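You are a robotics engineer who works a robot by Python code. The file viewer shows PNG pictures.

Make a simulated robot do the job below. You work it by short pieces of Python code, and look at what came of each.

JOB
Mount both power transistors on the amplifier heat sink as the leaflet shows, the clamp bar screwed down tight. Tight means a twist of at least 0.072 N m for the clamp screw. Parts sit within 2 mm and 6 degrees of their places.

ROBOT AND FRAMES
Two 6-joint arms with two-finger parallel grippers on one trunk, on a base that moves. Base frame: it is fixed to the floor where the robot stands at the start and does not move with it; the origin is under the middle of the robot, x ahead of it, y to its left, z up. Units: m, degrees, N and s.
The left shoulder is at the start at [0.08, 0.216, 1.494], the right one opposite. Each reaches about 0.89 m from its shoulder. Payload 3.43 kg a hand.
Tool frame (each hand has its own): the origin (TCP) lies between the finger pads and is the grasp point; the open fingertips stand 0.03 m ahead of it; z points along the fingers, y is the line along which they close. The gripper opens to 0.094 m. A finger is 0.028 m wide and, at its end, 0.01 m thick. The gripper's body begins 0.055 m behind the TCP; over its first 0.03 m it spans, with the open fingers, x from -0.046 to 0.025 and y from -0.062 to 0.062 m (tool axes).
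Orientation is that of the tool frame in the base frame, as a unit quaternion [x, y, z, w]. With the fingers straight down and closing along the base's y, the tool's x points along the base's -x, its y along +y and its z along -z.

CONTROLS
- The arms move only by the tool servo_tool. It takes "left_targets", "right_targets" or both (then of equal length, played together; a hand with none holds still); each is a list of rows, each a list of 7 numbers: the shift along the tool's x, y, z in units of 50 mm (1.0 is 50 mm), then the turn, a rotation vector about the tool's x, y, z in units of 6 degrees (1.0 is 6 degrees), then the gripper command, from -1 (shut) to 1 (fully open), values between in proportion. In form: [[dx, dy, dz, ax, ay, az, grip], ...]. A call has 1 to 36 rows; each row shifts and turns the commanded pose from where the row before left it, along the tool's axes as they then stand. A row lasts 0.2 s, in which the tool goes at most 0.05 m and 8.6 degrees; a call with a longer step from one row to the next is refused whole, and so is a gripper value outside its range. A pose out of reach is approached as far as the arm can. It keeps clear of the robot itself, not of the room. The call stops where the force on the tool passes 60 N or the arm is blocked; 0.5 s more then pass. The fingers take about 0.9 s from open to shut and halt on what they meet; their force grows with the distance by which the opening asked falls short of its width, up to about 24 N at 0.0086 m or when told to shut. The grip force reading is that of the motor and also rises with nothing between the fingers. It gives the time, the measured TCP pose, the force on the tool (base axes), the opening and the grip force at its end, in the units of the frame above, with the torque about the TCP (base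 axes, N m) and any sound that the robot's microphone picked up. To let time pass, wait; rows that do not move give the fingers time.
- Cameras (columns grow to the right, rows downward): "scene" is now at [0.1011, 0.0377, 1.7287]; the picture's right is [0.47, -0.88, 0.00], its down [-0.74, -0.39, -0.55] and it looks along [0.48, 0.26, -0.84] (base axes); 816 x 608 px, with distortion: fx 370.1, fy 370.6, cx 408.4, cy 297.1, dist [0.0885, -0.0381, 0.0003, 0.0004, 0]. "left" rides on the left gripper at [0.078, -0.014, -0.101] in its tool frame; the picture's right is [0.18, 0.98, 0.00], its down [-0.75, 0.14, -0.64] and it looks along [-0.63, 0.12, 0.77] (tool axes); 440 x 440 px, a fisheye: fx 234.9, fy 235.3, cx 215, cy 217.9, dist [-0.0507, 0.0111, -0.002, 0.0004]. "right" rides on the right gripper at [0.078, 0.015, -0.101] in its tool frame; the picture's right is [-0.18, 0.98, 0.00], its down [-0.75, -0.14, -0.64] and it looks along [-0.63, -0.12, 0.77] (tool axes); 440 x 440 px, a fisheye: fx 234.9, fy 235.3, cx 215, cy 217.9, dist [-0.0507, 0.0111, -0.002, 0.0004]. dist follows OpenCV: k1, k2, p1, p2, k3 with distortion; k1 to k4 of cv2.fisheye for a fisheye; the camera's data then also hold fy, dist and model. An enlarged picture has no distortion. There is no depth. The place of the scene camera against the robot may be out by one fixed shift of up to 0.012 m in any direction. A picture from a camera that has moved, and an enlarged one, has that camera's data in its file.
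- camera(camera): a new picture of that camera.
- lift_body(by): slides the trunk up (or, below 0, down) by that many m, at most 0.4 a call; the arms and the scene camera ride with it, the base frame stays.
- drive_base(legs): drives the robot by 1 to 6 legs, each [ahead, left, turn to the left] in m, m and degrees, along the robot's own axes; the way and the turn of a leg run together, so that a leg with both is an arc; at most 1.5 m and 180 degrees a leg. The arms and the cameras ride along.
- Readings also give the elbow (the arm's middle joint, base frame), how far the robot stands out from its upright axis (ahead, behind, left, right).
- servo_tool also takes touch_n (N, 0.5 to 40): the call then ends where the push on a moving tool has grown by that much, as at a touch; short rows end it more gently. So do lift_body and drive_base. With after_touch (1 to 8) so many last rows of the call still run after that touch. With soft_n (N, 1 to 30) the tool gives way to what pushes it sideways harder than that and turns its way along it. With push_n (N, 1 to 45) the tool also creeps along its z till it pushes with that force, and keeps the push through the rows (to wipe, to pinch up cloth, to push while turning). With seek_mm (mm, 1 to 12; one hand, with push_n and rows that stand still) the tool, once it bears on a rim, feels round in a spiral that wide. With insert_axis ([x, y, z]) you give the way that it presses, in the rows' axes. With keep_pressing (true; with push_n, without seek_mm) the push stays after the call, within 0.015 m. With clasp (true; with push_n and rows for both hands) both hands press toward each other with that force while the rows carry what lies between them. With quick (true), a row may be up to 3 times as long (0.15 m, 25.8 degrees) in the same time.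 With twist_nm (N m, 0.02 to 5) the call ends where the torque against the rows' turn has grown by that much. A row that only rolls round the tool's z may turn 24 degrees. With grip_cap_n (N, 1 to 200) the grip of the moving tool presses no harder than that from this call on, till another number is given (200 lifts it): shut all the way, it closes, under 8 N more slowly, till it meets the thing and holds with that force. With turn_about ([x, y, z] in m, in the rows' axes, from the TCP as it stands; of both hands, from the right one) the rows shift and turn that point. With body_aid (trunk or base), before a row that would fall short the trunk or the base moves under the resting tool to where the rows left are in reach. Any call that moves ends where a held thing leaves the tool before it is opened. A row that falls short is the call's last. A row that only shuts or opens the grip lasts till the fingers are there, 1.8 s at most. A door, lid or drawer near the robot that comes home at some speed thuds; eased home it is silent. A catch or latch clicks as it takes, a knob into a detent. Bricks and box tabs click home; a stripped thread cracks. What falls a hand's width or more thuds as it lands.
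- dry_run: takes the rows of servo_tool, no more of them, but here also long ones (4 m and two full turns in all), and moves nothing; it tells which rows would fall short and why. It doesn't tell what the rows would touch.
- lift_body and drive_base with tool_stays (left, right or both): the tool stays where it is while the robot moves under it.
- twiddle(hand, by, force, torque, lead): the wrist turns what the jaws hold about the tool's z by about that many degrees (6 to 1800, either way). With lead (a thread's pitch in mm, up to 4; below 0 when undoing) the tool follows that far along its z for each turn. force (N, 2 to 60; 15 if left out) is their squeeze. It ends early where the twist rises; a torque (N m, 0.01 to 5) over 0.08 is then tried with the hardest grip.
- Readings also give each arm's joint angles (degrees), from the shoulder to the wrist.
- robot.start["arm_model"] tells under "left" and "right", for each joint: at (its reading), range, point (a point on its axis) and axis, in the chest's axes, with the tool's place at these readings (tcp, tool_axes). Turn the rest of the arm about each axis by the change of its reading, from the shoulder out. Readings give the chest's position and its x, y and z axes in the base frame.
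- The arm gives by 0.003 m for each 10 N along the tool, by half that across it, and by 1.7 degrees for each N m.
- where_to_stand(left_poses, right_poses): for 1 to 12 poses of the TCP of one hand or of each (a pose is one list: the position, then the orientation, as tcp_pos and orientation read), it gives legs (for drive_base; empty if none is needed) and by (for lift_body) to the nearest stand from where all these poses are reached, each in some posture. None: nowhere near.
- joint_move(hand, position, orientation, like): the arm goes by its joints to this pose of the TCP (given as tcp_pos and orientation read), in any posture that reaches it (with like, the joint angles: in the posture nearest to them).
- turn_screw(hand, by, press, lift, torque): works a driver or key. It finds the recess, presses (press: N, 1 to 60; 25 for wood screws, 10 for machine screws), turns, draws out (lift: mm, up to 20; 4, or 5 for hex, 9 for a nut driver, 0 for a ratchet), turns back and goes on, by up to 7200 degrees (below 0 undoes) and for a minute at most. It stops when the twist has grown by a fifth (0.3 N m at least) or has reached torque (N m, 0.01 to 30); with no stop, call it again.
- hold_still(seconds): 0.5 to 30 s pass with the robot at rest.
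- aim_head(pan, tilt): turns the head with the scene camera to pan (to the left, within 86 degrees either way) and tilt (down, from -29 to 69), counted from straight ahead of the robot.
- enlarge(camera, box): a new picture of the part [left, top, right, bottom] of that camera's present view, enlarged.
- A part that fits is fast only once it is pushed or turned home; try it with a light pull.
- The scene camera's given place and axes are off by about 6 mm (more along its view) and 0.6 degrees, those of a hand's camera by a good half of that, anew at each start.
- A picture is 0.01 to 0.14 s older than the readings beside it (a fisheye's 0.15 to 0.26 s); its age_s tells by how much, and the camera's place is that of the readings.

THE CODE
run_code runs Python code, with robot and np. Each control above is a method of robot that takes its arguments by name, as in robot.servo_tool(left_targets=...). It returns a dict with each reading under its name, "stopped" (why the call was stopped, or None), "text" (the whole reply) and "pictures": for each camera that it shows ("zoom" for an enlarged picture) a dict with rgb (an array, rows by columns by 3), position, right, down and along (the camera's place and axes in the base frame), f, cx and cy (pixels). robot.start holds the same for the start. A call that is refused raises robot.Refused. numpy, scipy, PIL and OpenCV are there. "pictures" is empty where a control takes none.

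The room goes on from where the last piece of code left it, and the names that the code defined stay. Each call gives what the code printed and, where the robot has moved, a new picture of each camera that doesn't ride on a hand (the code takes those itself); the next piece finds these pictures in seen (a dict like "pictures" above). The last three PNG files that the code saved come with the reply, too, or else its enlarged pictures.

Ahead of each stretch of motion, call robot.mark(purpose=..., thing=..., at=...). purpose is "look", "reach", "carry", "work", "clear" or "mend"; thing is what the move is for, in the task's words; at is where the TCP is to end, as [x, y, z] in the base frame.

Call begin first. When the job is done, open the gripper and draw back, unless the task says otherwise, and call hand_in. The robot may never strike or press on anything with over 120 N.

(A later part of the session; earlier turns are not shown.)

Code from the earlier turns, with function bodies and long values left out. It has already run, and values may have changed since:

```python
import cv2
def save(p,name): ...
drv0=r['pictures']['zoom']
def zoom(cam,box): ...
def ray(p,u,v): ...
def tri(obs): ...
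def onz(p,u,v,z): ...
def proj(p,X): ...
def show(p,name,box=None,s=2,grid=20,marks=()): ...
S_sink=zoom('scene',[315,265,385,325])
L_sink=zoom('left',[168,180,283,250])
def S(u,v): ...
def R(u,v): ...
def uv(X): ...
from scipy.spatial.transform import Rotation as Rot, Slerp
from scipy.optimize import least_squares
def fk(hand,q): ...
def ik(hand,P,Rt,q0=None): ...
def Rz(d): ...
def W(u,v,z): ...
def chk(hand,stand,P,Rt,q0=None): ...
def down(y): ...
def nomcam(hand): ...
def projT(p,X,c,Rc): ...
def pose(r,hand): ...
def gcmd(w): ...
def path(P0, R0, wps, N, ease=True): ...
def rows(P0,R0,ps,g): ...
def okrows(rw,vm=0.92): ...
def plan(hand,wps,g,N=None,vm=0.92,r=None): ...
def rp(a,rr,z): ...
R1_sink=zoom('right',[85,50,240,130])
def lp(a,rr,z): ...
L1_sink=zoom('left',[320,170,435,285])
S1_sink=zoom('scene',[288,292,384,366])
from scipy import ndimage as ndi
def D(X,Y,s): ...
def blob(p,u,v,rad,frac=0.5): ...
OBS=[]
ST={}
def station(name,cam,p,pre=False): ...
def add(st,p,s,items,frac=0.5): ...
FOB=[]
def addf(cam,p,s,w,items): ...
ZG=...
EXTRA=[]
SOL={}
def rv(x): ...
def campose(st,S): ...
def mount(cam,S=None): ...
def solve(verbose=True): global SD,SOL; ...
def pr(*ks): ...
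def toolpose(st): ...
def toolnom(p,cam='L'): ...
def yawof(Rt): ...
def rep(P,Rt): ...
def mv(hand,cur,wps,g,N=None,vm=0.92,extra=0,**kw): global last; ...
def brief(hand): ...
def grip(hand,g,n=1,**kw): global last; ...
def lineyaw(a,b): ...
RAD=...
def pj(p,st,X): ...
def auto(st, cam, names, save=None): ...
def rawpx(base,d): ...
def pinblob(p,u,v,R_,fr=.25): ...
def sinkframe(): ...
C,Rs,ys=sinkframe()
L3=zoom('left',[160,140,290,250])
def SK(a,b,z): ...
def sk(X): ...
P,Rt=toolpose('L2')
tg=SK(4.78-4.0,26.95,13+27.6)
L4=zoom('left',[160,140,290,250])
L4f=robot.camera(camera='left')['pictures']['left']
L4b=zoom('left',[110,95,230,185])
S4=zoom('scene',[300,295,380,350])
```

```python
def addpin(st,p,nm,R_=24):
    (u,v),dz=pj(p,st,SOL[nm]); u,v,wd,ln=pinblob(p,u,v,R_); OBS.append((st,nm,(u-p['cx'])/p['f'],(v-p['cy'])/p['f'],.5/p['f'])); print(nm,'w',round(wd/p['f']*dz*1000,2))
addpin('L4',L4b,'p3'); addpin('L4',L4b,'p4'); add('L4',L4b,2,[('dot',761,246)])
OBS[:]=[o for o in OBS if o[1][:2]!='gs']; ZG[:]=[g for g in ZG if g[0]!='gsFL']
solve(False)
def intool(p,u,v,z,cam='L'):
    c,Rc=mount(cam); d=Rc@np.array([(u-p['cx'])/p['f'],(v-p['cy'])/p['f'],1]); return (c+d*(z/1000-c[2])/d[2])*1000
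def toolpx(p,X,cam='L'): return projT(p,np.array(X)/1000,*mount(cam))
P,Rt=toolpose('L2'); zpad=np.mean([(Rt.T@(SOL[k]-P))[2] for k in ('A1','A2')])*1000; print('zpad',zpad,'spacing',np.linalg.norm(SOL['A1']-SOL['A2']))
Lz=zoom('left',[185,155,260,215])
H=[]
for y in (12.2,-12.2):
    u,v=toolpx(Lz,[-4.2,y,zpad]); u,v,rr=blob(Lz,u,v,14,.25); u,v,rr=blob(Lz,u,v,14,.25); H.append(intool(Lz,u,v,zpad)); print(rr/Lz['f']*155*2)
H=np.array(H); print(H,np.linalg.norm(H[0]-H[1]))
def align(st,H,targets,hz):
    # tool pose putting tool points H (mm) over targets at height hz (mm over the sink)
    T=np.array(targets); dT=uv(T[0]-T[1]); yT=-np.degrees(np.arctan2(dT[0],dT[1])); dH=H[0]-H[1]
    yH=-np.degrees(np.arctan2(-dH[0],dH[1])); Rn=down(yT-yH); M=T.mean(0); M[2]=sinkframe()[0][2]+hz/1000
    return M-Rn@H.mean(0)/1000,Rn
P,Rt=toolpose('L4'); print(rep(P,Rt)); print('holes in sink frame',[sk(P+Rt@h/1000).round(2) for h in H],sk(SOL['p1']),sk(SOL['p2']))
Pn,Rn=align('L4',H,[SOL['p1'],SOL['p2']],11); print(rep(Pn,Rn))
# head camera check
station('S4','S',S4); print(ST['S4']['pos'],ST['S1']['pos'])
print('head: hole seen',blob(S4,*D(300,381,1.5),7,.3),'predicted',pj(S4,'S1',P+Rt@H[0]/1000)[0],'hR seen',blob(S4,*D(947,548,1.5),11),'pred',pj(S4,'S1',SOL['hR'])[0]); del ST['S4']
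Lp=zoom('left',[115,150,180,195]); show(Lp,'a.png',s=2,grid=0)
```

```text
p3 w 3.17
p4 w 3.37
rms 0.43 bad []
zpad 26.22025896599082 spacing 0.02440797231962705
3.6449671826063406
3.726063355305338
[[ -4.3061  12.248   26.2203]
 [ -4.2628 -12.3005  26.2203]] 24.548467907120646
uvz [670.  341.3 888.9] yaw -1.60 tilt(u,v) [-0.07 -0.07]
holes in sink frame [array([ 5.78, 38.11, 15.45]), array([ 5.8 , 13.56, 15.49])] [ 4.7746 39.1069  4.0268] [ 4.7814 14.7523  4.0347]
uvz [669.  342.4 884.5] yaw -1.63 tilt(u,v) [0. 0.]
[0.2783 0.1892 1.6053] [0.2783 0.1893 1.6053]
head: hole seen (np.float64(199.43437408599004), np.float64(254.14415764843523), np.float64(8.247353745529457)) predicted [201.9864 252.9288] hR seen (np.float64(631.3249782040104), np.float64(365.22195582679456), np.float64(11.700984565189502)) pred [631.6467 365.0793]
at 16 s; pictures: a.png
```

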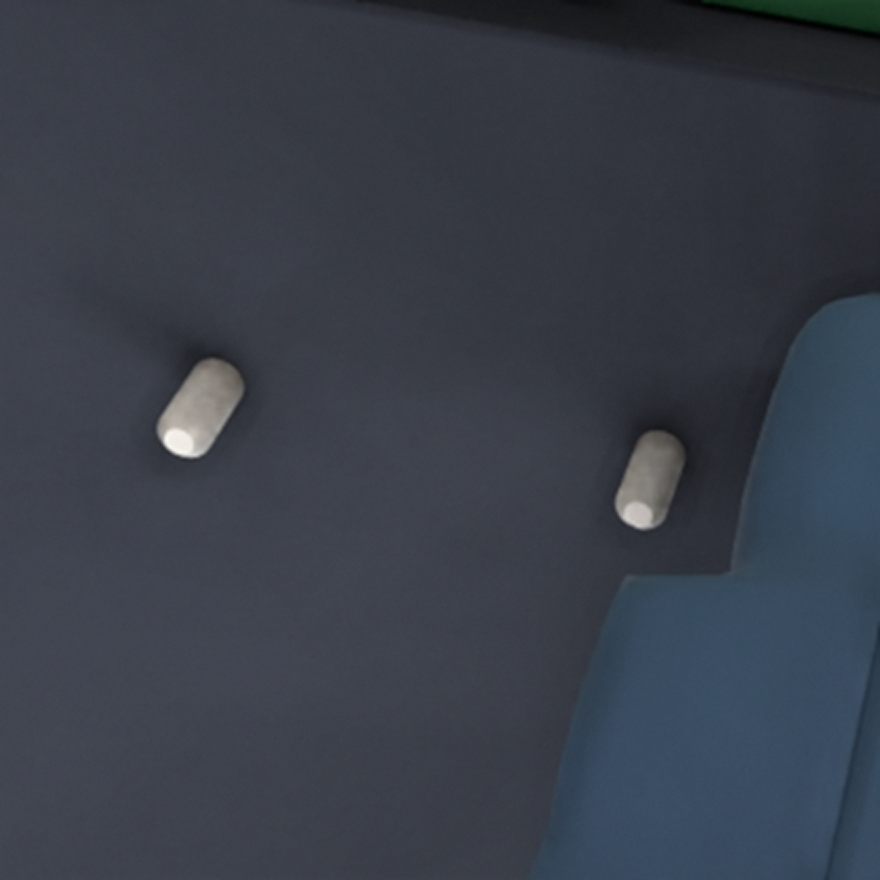

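```python
def wray(p,st,u,v):
    pos,Rm=campose(st,SOL); d=Rm@np.array([(u-p['cx'])/p['f'],(v-p['cy'])/p['f'],1]); return pos,d/np.linalg.norm(d)
def onaxis(p,st,u,v,X):
    o,d=wray(p,st,u,v); t=((X[:2]-o[:2])@d[:2])/(d[:2]@d[:2]); return o+t*d
def onplane(p,st,u,v,z):
    o,d=wray(p,st,u,v); return o+d*(z-o[2])/d[2]
print(sk(onaxis(Lp,'L4',*D(638,515,2),SOL['p3'])),sk(onaxis(Lp,'L4',*D(179,442,2),SOL['p4'])))
H=np.array([[-4.05,12.3,25.9],[-4.0,-12.1,25.9]])
Pn,Rn=align('L4',H,[SOL['p1'],SOL['p2']],12)
robot.mark(purpose='carry',thing='insulating pad',at=Pn.tolist())
mv('left',toolpose('L4'),[(Pn,Rn)],-1,N=2)
def newst(name,feats,save='a.png',cam='left'):
    b=robot.camera(camera=cam)['pictures'][cam]; station(name,{'left':'L','right':'R','scene':'S'}[cam],b); auto(name,cam,feats,save); return b
b=newst('L5',['c1','c2','c3','c4','hR','postL','postR','tFL'])
L5b=zoom('left',[110,95,230,185]); addpin('L5',L5b,'p4')
solve(False); P,Rt=toolpose('L5'); print(rep(P,Rt)); print('holes in sink frame',[sk(P+Rt@h/1000).round(2) for h in H])
S5=zoom('scene',[300,295,380,350]); (u,v),_=pj(S5,'S1',P+Rt@H[0]/1000); print('head',blob(S5,u,v,7,.3),(u,v)); show(S5,'c.png',s=1.5,grid=50)
```

```text
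[  4.7997 -14.7008   7.6548] [  4.826  -39.011    7.5416]
t 17.2 stopped None uvz [667.7 342.4 884.6] yaw -1.72 tilt(u,v) [0.36 0.06] F [0.3, -0.5, -0.4] M [0.0, 0.0, 0.02] w 0.0418 gf 9.2 q [-25.6, 21.9, 0.0, 81.4, 0.0, -103.0, -5.4] {}
p4 w 3.37
rms 0.44 bad []
uvz [669.1 342.4 885.7] yaw -1.56 tilt(u,v) [0.27 0.08]
holes in sink frame [array([ 4.7 , 39.08, 12.68]), array([ 4.72, 14.68, 12.64])]
head (np.float64(197.15528933092224), np.float64(267.4240506329114), np.float64(8.12462384651521)) (np.float64(199.19879228559353), np.float64(262.2157755047816))
at 17 s; pictures: scene, a.png, c.png
```

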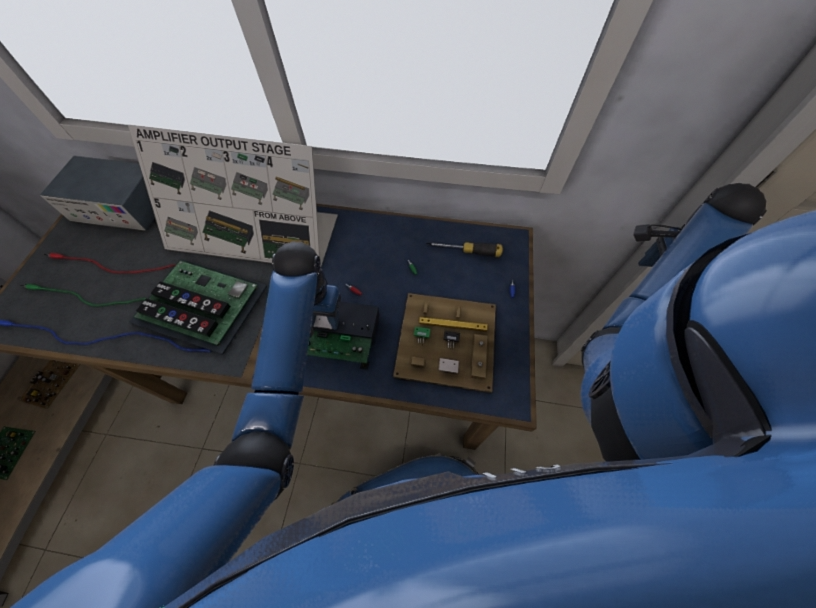

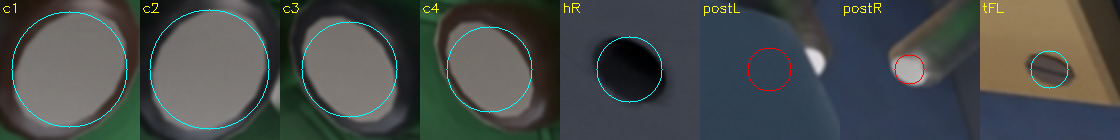

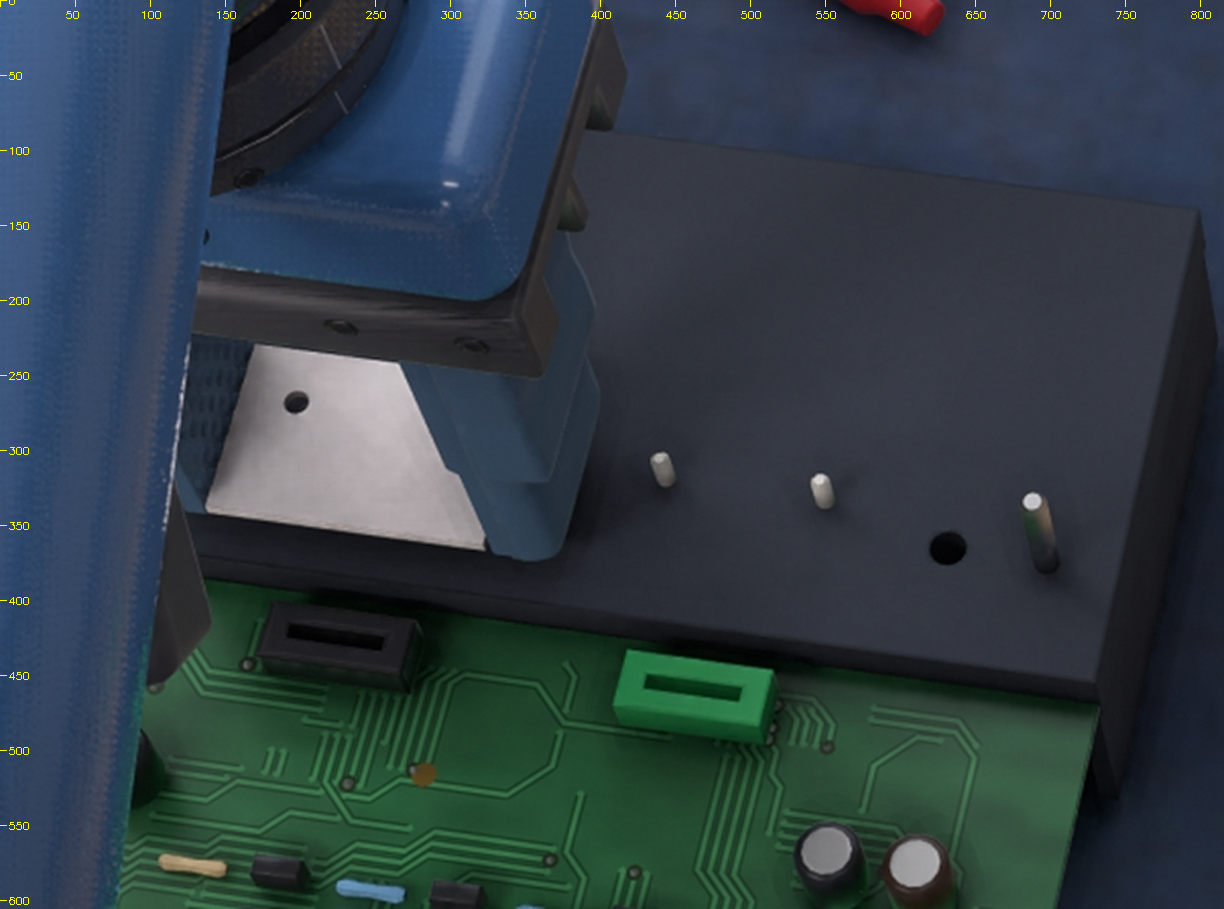

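```python
r=robot.enlarge(camera='left',box=[110,95,230,185]); L5c=r['pictures']['zoom']; print(r['text'],r.keys(),L5c['age_s'],L5b['age_s'],L5c['position'],L5b['position'])
(u,v),_=pj(L5b,'L5',SOL['p4']); print(pinblob(L5b,u,v,24),pinblob(L5c,u,v,24))
r=robot.hold_still(seconds=0.5); last=r; brief('left')
L5d=zoom('left',[110,95,230,185]); print(pinblob(L5d,u,v,24),L5d['position'],rep(*toolnom(L5d)))
S5=zoom('scene',[300,295,380,350]); print(blob(S5,197,267,7,.3))
```

```text
3.01 times; it has an f, cx and cy of its own dict_keys(['stopped', 'text', '3.01 times; it has an f, cx and cy of its own', 'pictures']) 0.197 0.197 [0.4803 0.476  0.9863] [0.4803 0.476  0.9863]
(np.float64(95.3573346303502), np.float64(350.43834630350193), np.float64(16.29603455382744), np.float64(28.497653061593013)) (np.float64(95.34851794071763), np.float64(350.43802652106086), np.float64(16.282835777099365), np.float64(28.49743157138957))
t 17.7 stopped None uvz [667.9 342.1 884.7] yaw -1.72 tilt(u,v) [0.36 0.06] F [0.5, -0.2, -0.2] M [0.0, 0.02, 0.01] w 0.0418 gf 8.8 q [-25.6, 22.0, 0.0, 81.4, 0.0, -103.0, -5.3] {}
(np.float64(96.22438683638622), np.float64(354.4998447687054), np.float64(16.271081257808646), np.float64(28.51392819663795)) [0.4807 0.4757 0.9864] uvz [669.5 342.5 885.9] yaw -1.55 tilt(u,v) [0.37 0.07]
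(np.float64(198.79753627569528), np.float64(266.7892986698912), np.float64(8.112371352970642))
at 18 s; pictures: scene, 091_zoom.png, 093_zoom.png, 094_zoom.png
```

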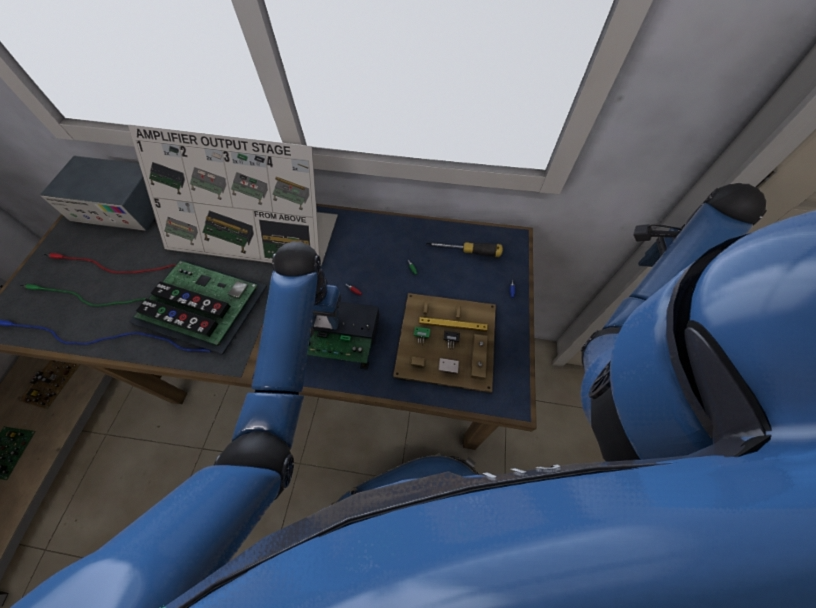

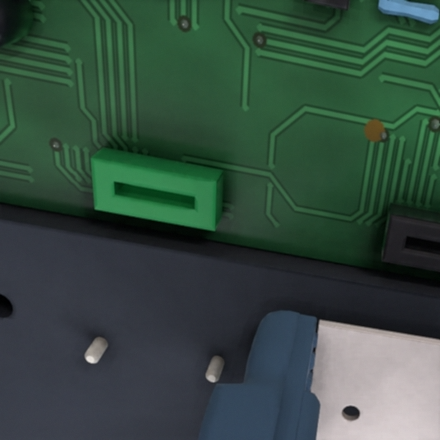

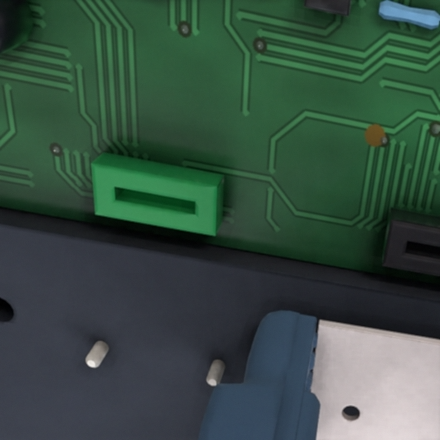

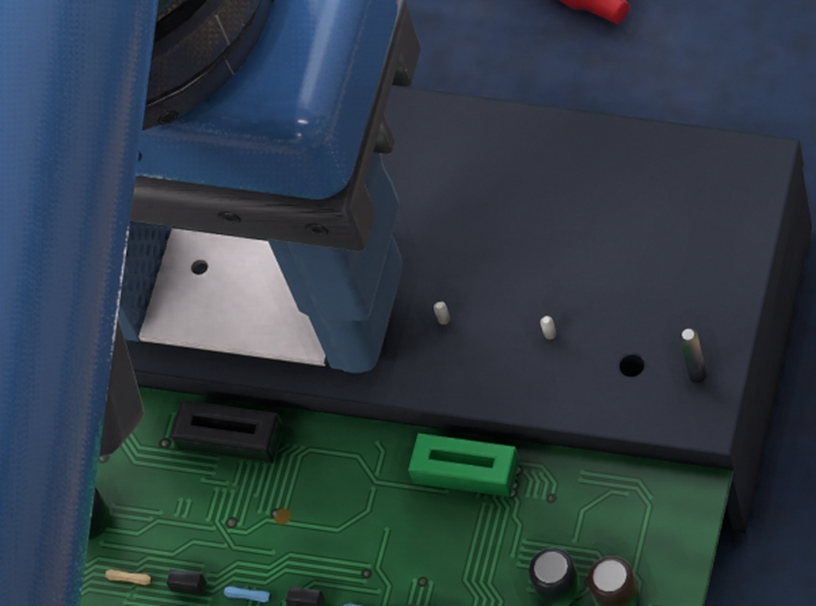

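```python
import inspect
SIG={'L1':3,'L2':3,'L4':3,'L5':3}
def solve(verbose=False):
    global SOL,SD
    names=sorted({o[1] for o in OBS}); init={}
    for nme in names:
        if nme in SOL: init[nme]=SOL[nme]; continue
        A=np.eye(3)*1e-6;b=A@np.array([.6,.3,.82])
        for o in OBS:
            if o[1]==nme:
                pos,Rm=campose(o[0],SOL); d=Rm@[o[2],o[3],1]; d/=np.linalg.norm(d); M=np.eye(3)-np.outer(d,d); A=A+M; b=b+M@pos
        init[nme]=np.linalg.solve(A,b)
    for k in 'LRS': init['cam'+k]=SOL['cam'+k]
    for k in ST: init['st'+k]=SOL.get('st'+k,np.zeros(6))
    init['odo']=SOL['odo']; init['fin']=SOL['fin']
    keys=list(init); ix=np.cumsum([0]+[len(init[k]) for k in keys])
    def un(x): return {k:x[ix[i]:ix[i+1]] for i,k in enumerate(keys)}
    oxy=np.array([[o[2],o[3]] for o in OBS]); osg=np.array([o[4] for o in OBS]); sts=list(ST); osi=np.array([sts.index(o[0]) for o in OBS]); opi=np.array([names.index(o[1]) for o in OBS])
    sp=np.array([ST[k]['pos'] for k in sts]); sR=np.array([ST[k]['R'] for k in sts]); sc=np.array(['LRS'.index(ST[k]['cam']) for k in sts]); pre=np.array([ST[k]['pre'] for k in sts])
    ssg=np.array([np.r_[[.0007]*3,[np.radians(.07)]*3]*(3 if ST[k]['cam']=='S' else SIG.get(k,1)) for k in sts]); npt=len(names)*3
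    def f(x):
        S=un(x); X=x[:npt].reshape(-1,3); cc=x[npt:npt+18].reshape(3,6); e=x[npt+18:npt+18+6*len(sts)].reshape(-1,6)
        pos=sp+np.einsum('nij,nj->ni',sR,cc[sc,:3])+e[:,:3]; Rm=rv(e[:,3:])@sR@rv(cc[:,3:])[sc]
        o=S['odo']; Q=rv([0,0,o[2]]); pos[pre]=pos[pre]@Q.T+[o[0],o[1],0]; Rm[pre]=Q@Rm[pre]
        d=np.einsum('nij,ni->nj',Rm[osi],X[opi]-pos[osi])
        out=[((d[:,:2]/d[:,2:]-oxy)/osg[:,None]).ravel()]
        mt={k:mount(k,S) for k in 'LR'}; a,b,c=S['fin']
        for cam,sx,sy,w,x_,y_,sg in FOB:
            c0,R0_=mt[cam]; d=R0_.T@(np.array([sx*a,sy*(w/2+b),c])-c0); out.append((d[:2]/d[2]-[x_,y_])/sg)
        out.append((S['fin']-[.014,.001,.03])/[.001,.003,.0005])
        for k in 'LR': out.append(S['cam'+k]/np.r_[.003,.003,.005,[np.radians(.4)]*3])
        out.append(S['camS']/np.r_[.008,.008,.012,[np.radians(.6)]*3])
        out.append((e/ssg).ravel()); out.append(S['odo']/[.003,.003,np.radians(.3)])
        for g in ZG:
            zs=np.array([S[k][2] for k in g if k in S]); out.append((zs-zs.mean())/.00007)
        for e_ in EXTRA: out.append(np.atleast_1d(e_(S)))
        return np.concatenate(out)
    s=least_squares(f,np.concatenate([init[k] for k in keys]),x_scale=.001,loss='soft_l1',f_scale=2,max_nfev=25)
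    SOL=un(s.x); SD=un(np.sqrt(np.diag(np.linalg.pinv(s.jac.T@s.jac))))
    rs=s.fun[:2*len(OBS)].reshape(-1,2)
    print('rms',np.sqrt((rs**2).mean()).round(2),'bad',[(OBS[i][0],OBS[i][1],rs[i].round(1).tolist()) for i in range(len(OBS)) if abs(rs[i]).max()>2.7])
    if verbose:
        for k in keys:
            if k[:3]=='cam' or k[:2]=='st': print(k,(SOL[k][:3]*1000).round(1),np.degrees(SOL[k][3:]).round(2),'+-',(SD[k][:3]*1000).round(1),np.degrees(SD[k][3:]).round(2))
RAD['postL']=RAD['postR']=0.95
b=newst('L6',['c1','c2','c3','c4','hR','postR','tFL']); addpin('L6',L5d,'p4')
solve(True); P,Rt=toolpose('L6'); print(rep(P,Rt)); print('holes in sink frame',[sk(P+Rt@h/1000).round(2) for h in H])
(u,v),_=pj(S5,'S1',P+Rt@H[0]/1000); print('head',blob(S5,u,v,7,.3),(u,v))
```

```text
p4 w 3.36
rms 0.42 bad []
camL [-5.2 -1.6  3.4] [0.01 0.08 0.34] +- [0.3 0.5 1. ] [0.12 0.1  0.07]
camR [ 2.8  1.4 -1.9] [-0.25  0.11 -0.03] +- [0.9 1.  1.3] [0.15 0.11 0.11]
camS [  7.3 -11.3  -9. ] [-0.39 -0.22  0.47] +- [2.5 2.4 2.6] [0.18 0.18 0.17]
stS0 [ 0.  -1.5  0.3] [ 0.06  0.03 -0.01] +- [1.6 1.8 1.6] [0.15 0.15 0.15]
stL0 [0.  0.  0.2] [-0.03 -0.04  0.01] +- [0.6 0.7 0.6] [0.06 0.07 0.06]
stR0 [0.  0.2 0.1] [ 0.01  0.   -0.03] +- [0.6 0.7 0.6] [0.07 0.07 0.06]
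stR1 [ 0. -0. -0.] [-0.   -0.02  0.03] +- [0.7 0.6 0.6] [0.07 0.07 0.06]
stL1 [ 0.3  0.8 -0.7] [ 0.07  0.24 -0.03] +- [0.7 0.8 0.6] [0.09 0.11 0.07]
stS1 [0.6 1.2 0.2] [-0.03  0.04 -0.02] +- [1.6 1.7 1.5] [0.15 0.15 0.15]
stL2 [0.8 0.6 1.3] [ 0.01  0.09 -0.06] +- [0.8 0.9 0.7] [0.11 0.18 0.08]
stL4 [0.7 0.1 0.1] [0.03 0.05 0.05] +- [0.6 0.6 0.5] [0.11 0.09 0.06]
stL5 [ 1.3 -0.2  0.5] [-0.04  0.31 -0.02] +- [0.6 0.6 0.5] [0.13 0.1  0.06]
stL6 [-0.5 -0.3 -0.5] [-0.   -0.01 -0.02] +- [0.6 0.6 0.5] [0.06 0.06 0.05]
uvz [668.9 342.3 885.4] yaw -1.57 tilt(u,v) [0.38 0.06]
holes in sink frame [array([ 4.14, 38.92, 11.84]), array([ 4.17, 14.52, 11.81])]
head (np.float64(198.7675838728664), np.float64(266.78237198351974), np.float64(8.221986504384603)) (np.float64(199.77825827756703), np.float64(266.100726418875))
at 18 s; pictures: a.png
```

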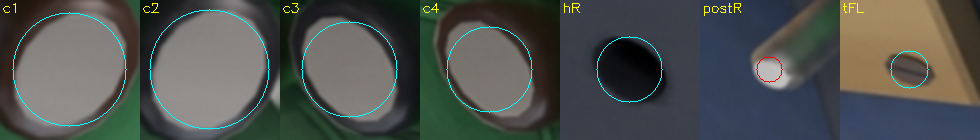

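```python
def rel(hand,Rt,steps,g,extra=2,**kw):
    # steps: shifts in the sink frame (mm), orientation kept
    global last
    Rs=sinkframe()[1]
    rw=[[*map(float,Rt.T@Rs@np.array(s,float)/50),0,0,0,float(g)] for s in steps]+[[0,0,0,0,0,0,float(g)]]*extra
    last=robot.servo_tool(**{hand+'_targets':rw},**kw); brief(hand); return last
robot.mark(purpose='carry',thing='insulating pad',at=(P+[0,0,-.007]).tolist())
rel('left',Rt,[(.6,.15,-1.5),(0,0,-1.8),(0,0,-1.8),(0,0,-1.8)],-1,touch_n=3)
L7=zoom('left',[160,140,290,250]); show(L7,'b.png',s=2,grid=40); print(rep(*toolnom(L7)))
S7=zoom('scene',[300,295,380,350]); show(S7,'c.png',s=1.5,grid=50)
```

```text
t 19.1 stopped None uvz [670.7 344.1 878. ] yaw -1.72 tilt(u,v) [0.36 0.06] F [-0.8, 0.0, -0.1] M [-0.01, 0.0, -0.01] w 0.0418 gf 9.5 q [-25.7, 22.0, 0.0, 80.0, 0.0, -101.6, -5.3] {}
uvz [671.  341.9 878.3] yaw -1.45 tilt(u,v) [0.45 0.07]
at 19 s; pictures: scene, b.png, c.png
```

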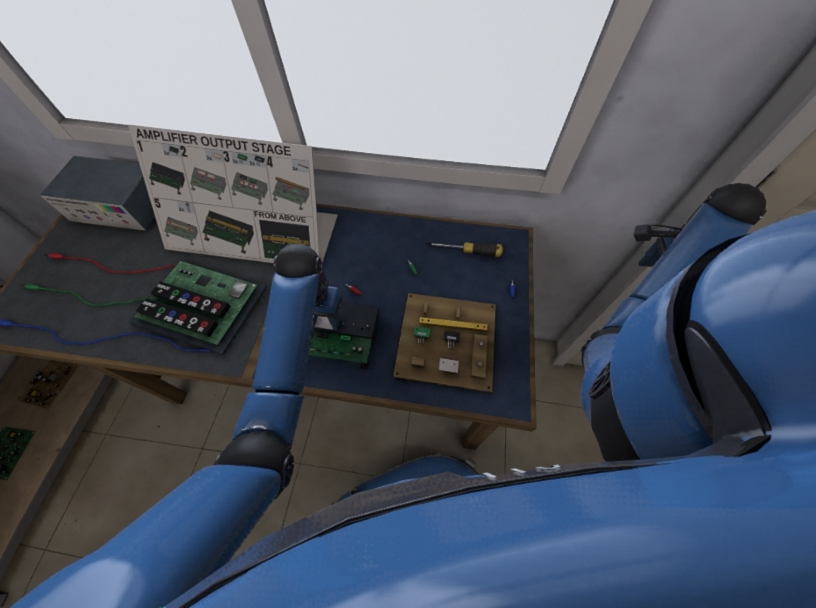

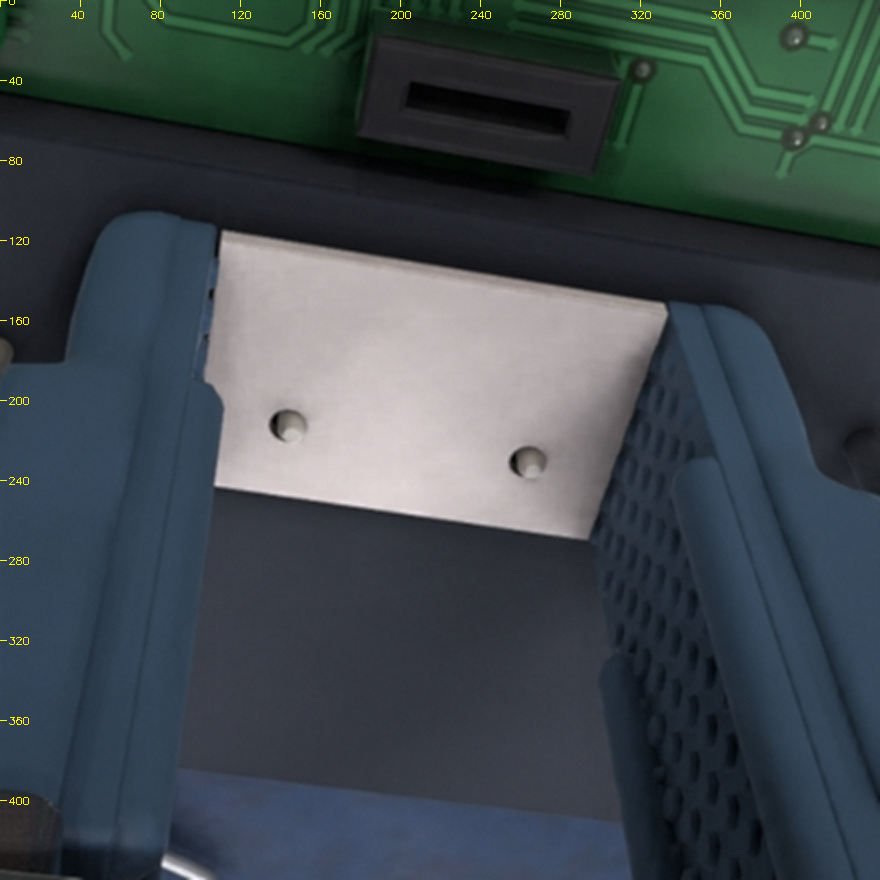

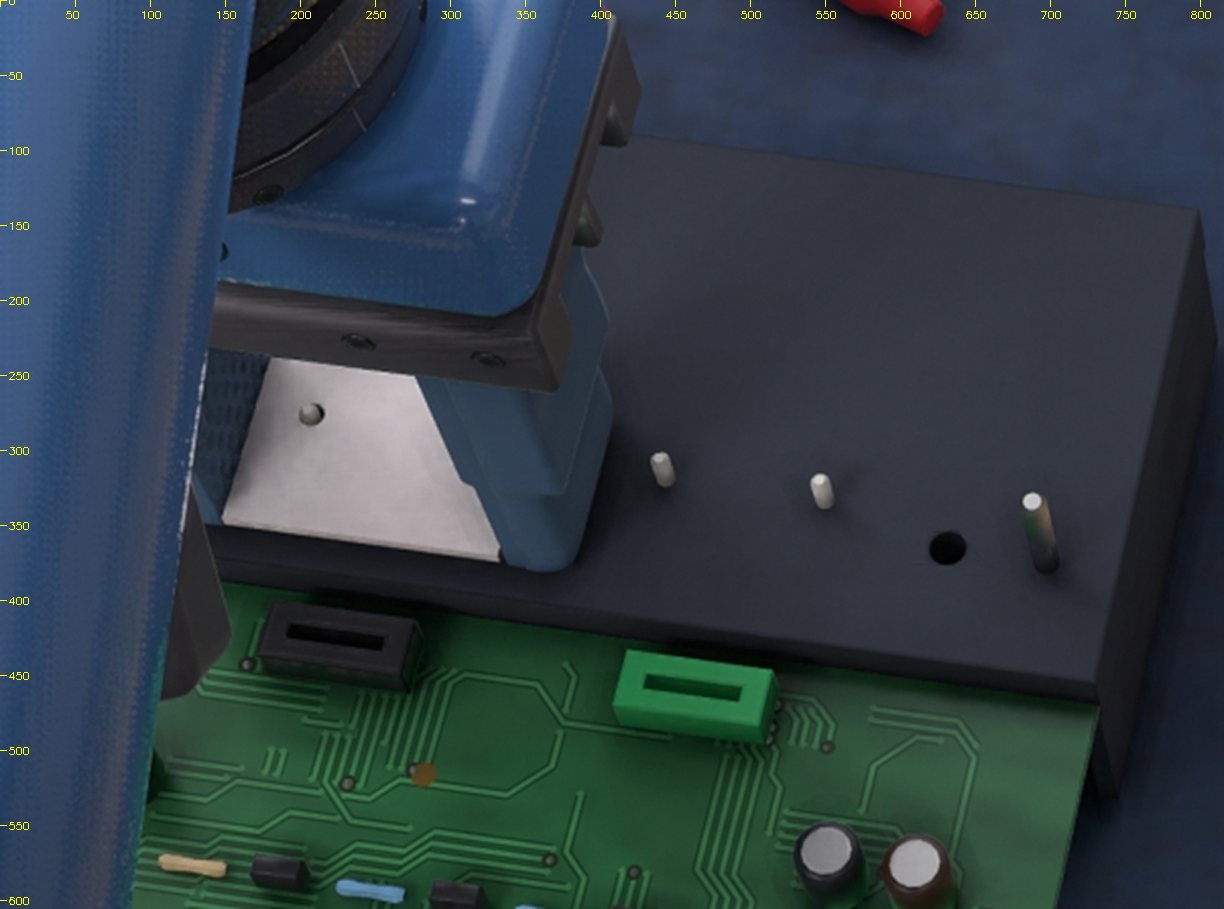

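```python
P,Rt=toolpose('L6'); P=P+sinkframe()[1]@np.array([.0009,-.0001,-.0072])
robot.mark(purpose='clear',thing='insulating pad',at=(P+[0,0,.03]).tolist())
grip('left',gcmd(.050))
C,Rs,ys=sinkframe()
cB=np.mean([SOL[k] for k in ('BFL','BFR','BNL','BNR')],0); yB=lineyaw('B1','B2'); print(uv(cB),yB)
tg=cB+[0,0,.0266]
robot.mark(purpose='reach',thing='second insulating pad',at=tg.tolist())
mv('left',(P,Rt),[(P+[0,0,.018],Rt),(SK(-2,-5,64),down(ys)),(SK(-15,-100,64),down(ys)),(tg+W(0,.015,.035),down(ys)),(tg+[0,0,.012],down(ys)),(tg,down(ys))],gcmd(.054),N=13,extra=2)
b=newst('L8',['B1','B2','tNL','tNR']); L8=zoom('left',[160,140,290,250]); show(L8,'b.png',s=2,grid=40)
S8=zoom('scene',[290,295,370,350]); show(S8,'c.png',s=1.5,grid=0)
```

```text
t 20.0 stopped None uvz [670.6 343.2 876.9] yaw -1.72 tilt(u,v) [0.36 0.06] F [-0.2, 0.9, 0.4] M [-0.01, 0.0, -0.03] w 0.0499 gf 0.0 q [-25.6, 22.0, 0.0, 80.1, 0.0, -101.7, -5.4] {}
[0.6122 0.053  0.8227] -1.8461760415957995
t 22.7 stopped None uvz [615.3  83.6 892. ] yaw -1.61 tilt(u,v) [-0.11  0.02] F [0.1, 0.5, 0.0] M [0.01, 0.0, 0.04] w 0.0537 gf 0.0 q [-57.0, 22.6, 0.0, 81.6, 0.0, -104.4, 26.0] {}
at 23 s; pictures: scene, a.png, b.png, c.png
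```

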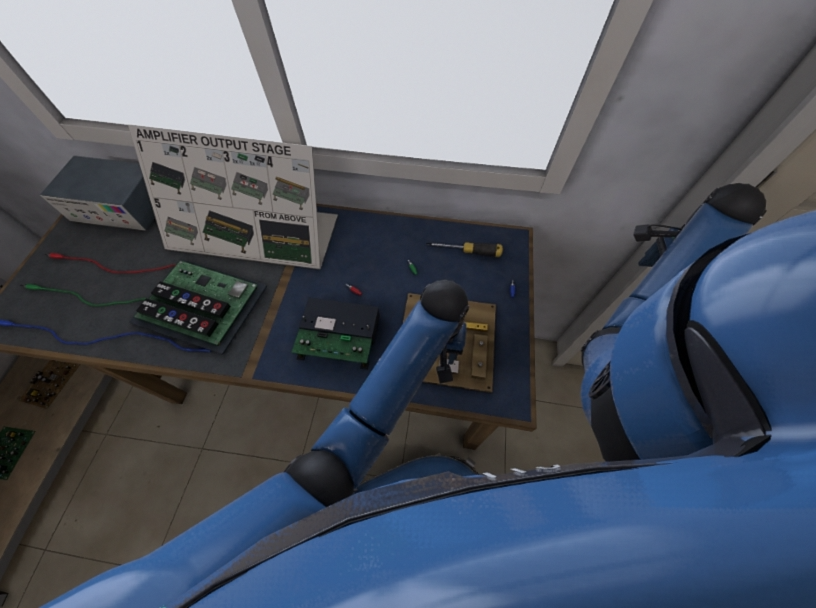

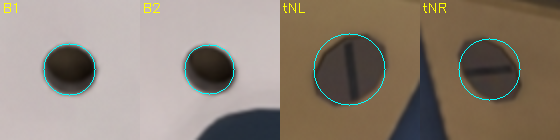

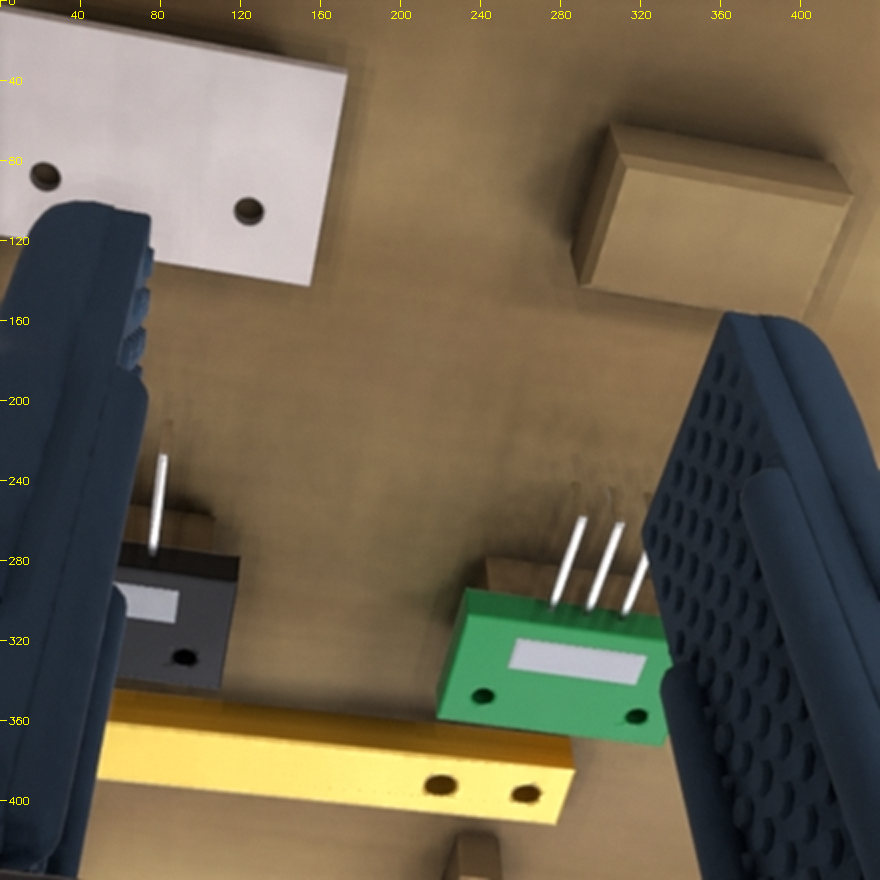

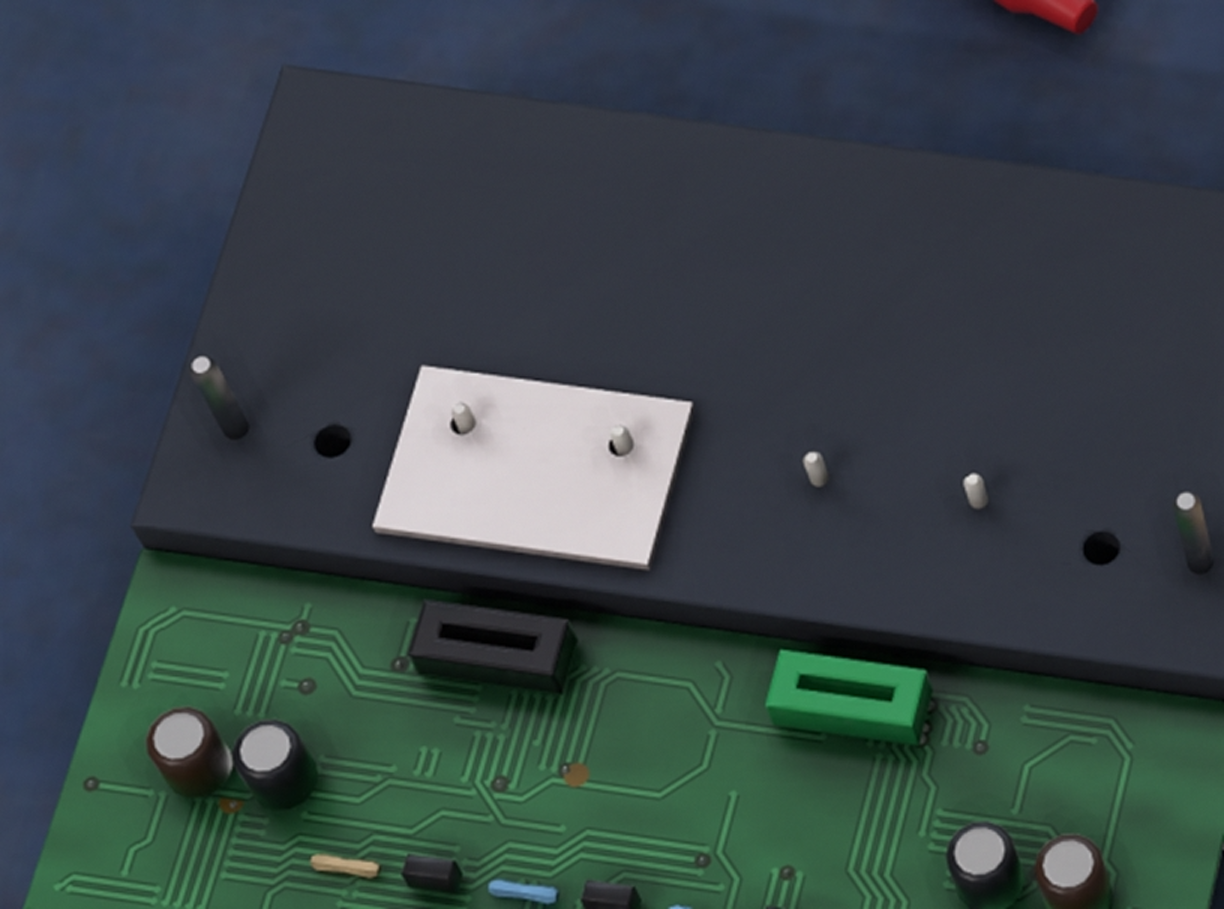

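```python
print(last['text'])
wp=[(P+[0,0,.018],Rt),(SK(-2,-5,64),down(ys)),(SK(-15,-100,64),down(ys)),(tg+W(0,.015,.035),down(ys)),(tg+[0,0,.012],down(ys)),(tg,down(ys))]
for p_,_ in path(P,Rt,wp,13): print((uv(p_)*1000).round(1))
```

```text
time: 22.7
left_tcp_pos: [0.5706, 0.245, 0.892]
left_orientation: [-0.121, 0.993, 0.0, -0.001]
left_wrist_force: [0.1, 0.5, 0.0]
left_moment: [0.01, 0.0, 0.04]
left_gripper_width: 0.0537
left_grip_force: 0.0
left_joint angles: [-57.0, 22.6, 0.0, 81.6, 0.0, -104.4, 26.0]
left_elbow: [0.2599, 0.3144, 1.0566]
left hand out of reach, approached as far as the arm can: row 11 (row 11: the arm would meet the robot's body; short by 0.027 m and 0.0 degrees)
right_tcp_pos: [0.8851, -0.1275, 0.9418]
right_orientation: [0.602, 0.798, 0.001, -0.002]
right_wrist_force: [0.6, 0.0, -0.8]
right_moment: [0.07, 0.03, 0.01]
right_gripper_width: 0.0939
right_grip_force: 0.0
right_joint angles: [64.0, 28.6, 0.0, 81.2, 0.1, -110.0, 54.9]
right_elbow: [0.5888, -0.0261, 1.0773]
left joints allow a turn about the tool's z of: [190.0, -140.0]
trunk travel left (down, up): [-0.706, 0.134]
robot x, y, heading: [0.1863, 0.1398, 44.9]
stands out: [0.4, 0.398, 0.352, 0.732]
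chest position: [0.1862, 0.1391, 1.3746]
chest axes: [[0.7089, 0.7053, -0.0004], [-0.7053, 0.7089, -0.0002], [0.0001, 0.0004, 1.0]]
head pan, tilt: [-22.0, 59.9]
[669.8 342.2 885.8]
[669.5 339.4 901.3]
[665.3 305.9 911.7]
[660.7 274.3 911.7]
[655.3 241.7 911.7]
[648.5 209.7 911.7]
[640.  176.3 909.9]
[630.9 142.  905.7]
[622.3 109.4 899.2]
[615.2  81.3 890.4]
[611.8  58.5 875. ]
[612.2  53.  855.9]
[612.2  53.  849.3]
at 23 s; pictures: none, as the robot has not moved
```

```python
def dry(hand,wps,cur=None):
    P0,R0=cur or pose(last,hand); rw=rows(P0,R0,wps,0)
    return robot.dry_run(**{hand+'_targets':rw})['text']
B0=np.array([0.1863,0.1398,0])
def eqv(P,Rt,dh,sft=(0,0),dz=0):
    Q=Rz(-dh); return Q@(P-B0-W(*sft,dz))+B0,Q@Rt
tests={'padB':(W(.612,.053,.849),down(-1.8)),'blk':(W(.682,.05,.853),down(-1.8)),'bar':(W(.719,.048,.842),down(-90)),'scr1':(W(.62,-.012,.86),down(-90)),'scr2':(W(.675,-.014,.86),down(-90)),'sinkL':(W(.668,.375,.915),down(-1.8)),'sinkR':(W(.64,.20,.912),down(-1.8))}
for dh in (0,-6,-10,-14):
    print('dh',dh)
    for k,(P_,R_) in tests.items(): print('  ',k,dry('left',[eqv(P_,R_,dh)])[:150])
def pl(P_,R_): return [*map(float,P_),*map(float,Rot.from_matrix(R_).as_quat())]
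print(robot.where_to_stand(left_poses=[pl(*v) for v in tests.values()])['text'])
```

```text
dh 0
   padB left hand would fall short: row 1 (row 1: the arm would meet the robot's body; short by 0.052 m and 0.0 degrees; no clear posture reaches the last pos
   blk every row is in reach
   bar left hand would fall short: row 1 (row 1: the arm would meet the robot's body; short by 0.011 m and 8.0 degrees; the last pose is in reach with the tr
   scr1 left hand would fall short: row 1 (row 1: the arm would meet the robot's body; short by 0.1 m and 87.0 degrees; no clear posture reaches the last pose
   scr2 left hand would fall short: row 1 (row 1: the arm would meet the robot's body; short by 0.117 m and 87.0 degrees; no clear posture reaches the last po
   sinkL every row is in reach
   sinkR every row is in reach
dh -6
   padB every row is in reach
   blk every row is in reach
   bar every row is in reach
   scr1 left hand would fall short: row 1 (row 1: the arm would meet the robot's body; short by 0.062 m and 81.0 degrees; no clear posture reaches the last po
   scr2 left hand would fall short: row 1 (row 1: the arm would meet the robot's body; short by 0.084 m and 77.0 degrees; no clear posture reaches the last po
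   sinkL every row is in reach
   sinkR every row is in reach
dh -10
   padB every row is in reach
   blk every row is in reach
   bar every row is in reach
   scr1 left hand would fall short: row 1 (row 1: the arm would meet the robot's body; short by 0.041 m and 75.0 degrees; no clear posture reaches the last po
   scr2 every row is in reach
   sinkL every row is in reach
   sinkR every row is in reach
dh -14
   padB every row is in reach
   blk every row is in reach
   bar every row is in reach
   scr1 every row is in reach
   scr2 every row is in reach
   sinkL every row is in reach
   sinkR every row is in reach
legs: [[0.0, -0.075, 0.0], [0.0, 0.0, -15.0]]
by: 0.0
at 23 s; pictures: scene
```

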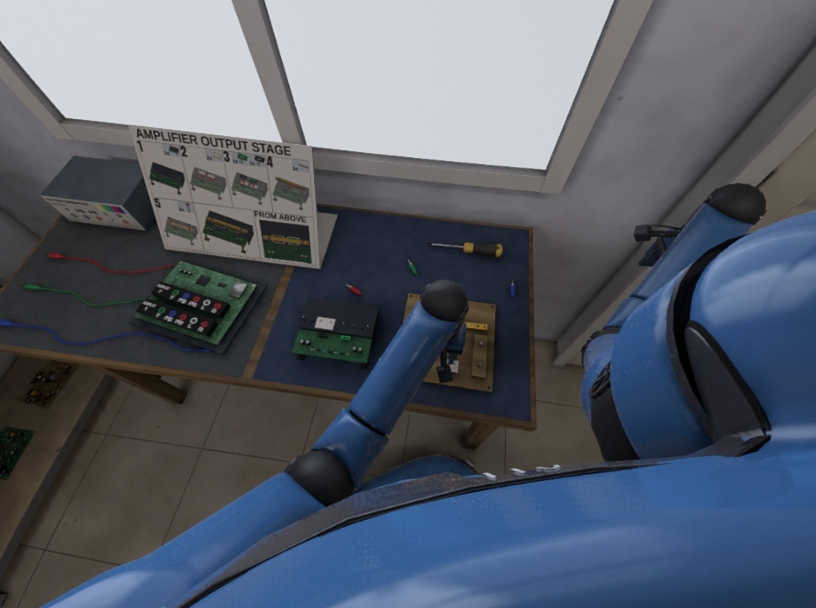

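```python
S1_drv=zoom('scene',[420,220,510,275]); show(S1_drv,'a.png',s=1.5,grid=50)
add('L8',L8,2,[('G1',636,717,10),('G2',483,696,10),('K1',184,657,11),('bar1',526,794,12),('bar2',441,785,13)],.3)
solve(); 
for nm,(u,v) in {'tip':(129,210),'collar':(401,250),'butt':(686,292)}.items(): print(nm,uv(onplane(drv0,'S0',u,v,.818)))
print('foot',uv(onplane(S1_sink,'S1',*D(128,821,1.5),.802)),uv(onplane(L_sink,'L0',*D(823,19,2),.802)))
for st in [(0.216,0.085,15.4),(0.21,0.055,17),(0.21,0.04,19)]:
    print(st)
    for cz in (1.375,1.33,1.29):
        q,e=chk('right',st+(cz,),W(.94,.02,.838),down(-90)); print('  drv',cz,q.round(0),round(e,3))
    for P_ in (W(.666,.256,1.05),W(.67,.374,1.05)):
        q,e=chk('left',st+(1.505,),P_,down(0)); print('  screw',q.round(0),round(e,3))
    dh=st[2]-29.4; sft=(st[0]-.2169,st[1]-.0849)
    for k in ('padB','scr1','scr2','sinkL','sinkR'): print('  ',k,dry('left',[eqv(*tests[k],dh,sft)])[:110])
```

```text
rms 0.41 bad []
tip [0.947  0.1357 0.818 ]
collar [0.9479 0.0356 0.818 ]
butt [ 0.9489 -0.0673  0.818 ]
foot [0.5928 0.4016 0.802 ] [0.593  0.4016 0.802 ]
(0.216, 0.085, 15.4)
  drv 1.375 [  4.  55.   0.  12.  -0. -67. 102.] 0.019
  drv 1.33 [  4.  47.   0.  38.  -0. -85. 102.] 0.0
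  drv 1.29 [  4.  45.   0.  48.  -0. -93. 102.] 0.0
  screw [ -23.   15.    0.   98.    0. -113.    8.] 0.0
  screw [  -8.   15.    0.   98.    0. -113.   -8.] 0.0
   padB every row is in reach
   scr1 every row is in reach
   scr2 every row is in reach
   sinkL every row is in reach
   sinkR every row is in reach
(0.21, 0.055, 17)
  drv 1.375 [  3.  55.   0.  12.  -0. -65. 104.] 0.048
  drv 1.33 [  3.  49.   0.  33.  -0. -82. 104.] 0.0
  drv 1.29 [  3.  47.   0.  45.  -0. -92. 104.] 0.0
  screw [ -21.   16.    0.   96.    0. -113.    4.] 0.0
  screw [  -6.   18.    0.   94.    0. -112.  -11.] 0.0
   padB every row is in reach
   scr1 every row is in reach
   scr2 every row is in reach
   sinkL every row is in reach
   sinkR every row is in reach
(0.21, 0.04, 19)
  drv 1.375 [  4.  55.   0.  12.  -0. -66. 105.] 0.032
  drv 1.33 [  4.  48.   0.  36.  -0. -84. 105.] 0.0
  drv 1.29 [  4.  46.   0.  47.  -0. -93. 105.] 0.0
  screw [ -21.   17.    0.   95.    0. -112.    2.] 0.0
  screw [  -6.   20.    0.   91.    0. -111.  -13.] 0.0
   padB every row is in reach
   scr1 every row is in reach
   scr2 every row is in reach
   sinkL every row is in reach
   sinkR every row is in reach
at 23 s; pictures: scene, a.png
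```

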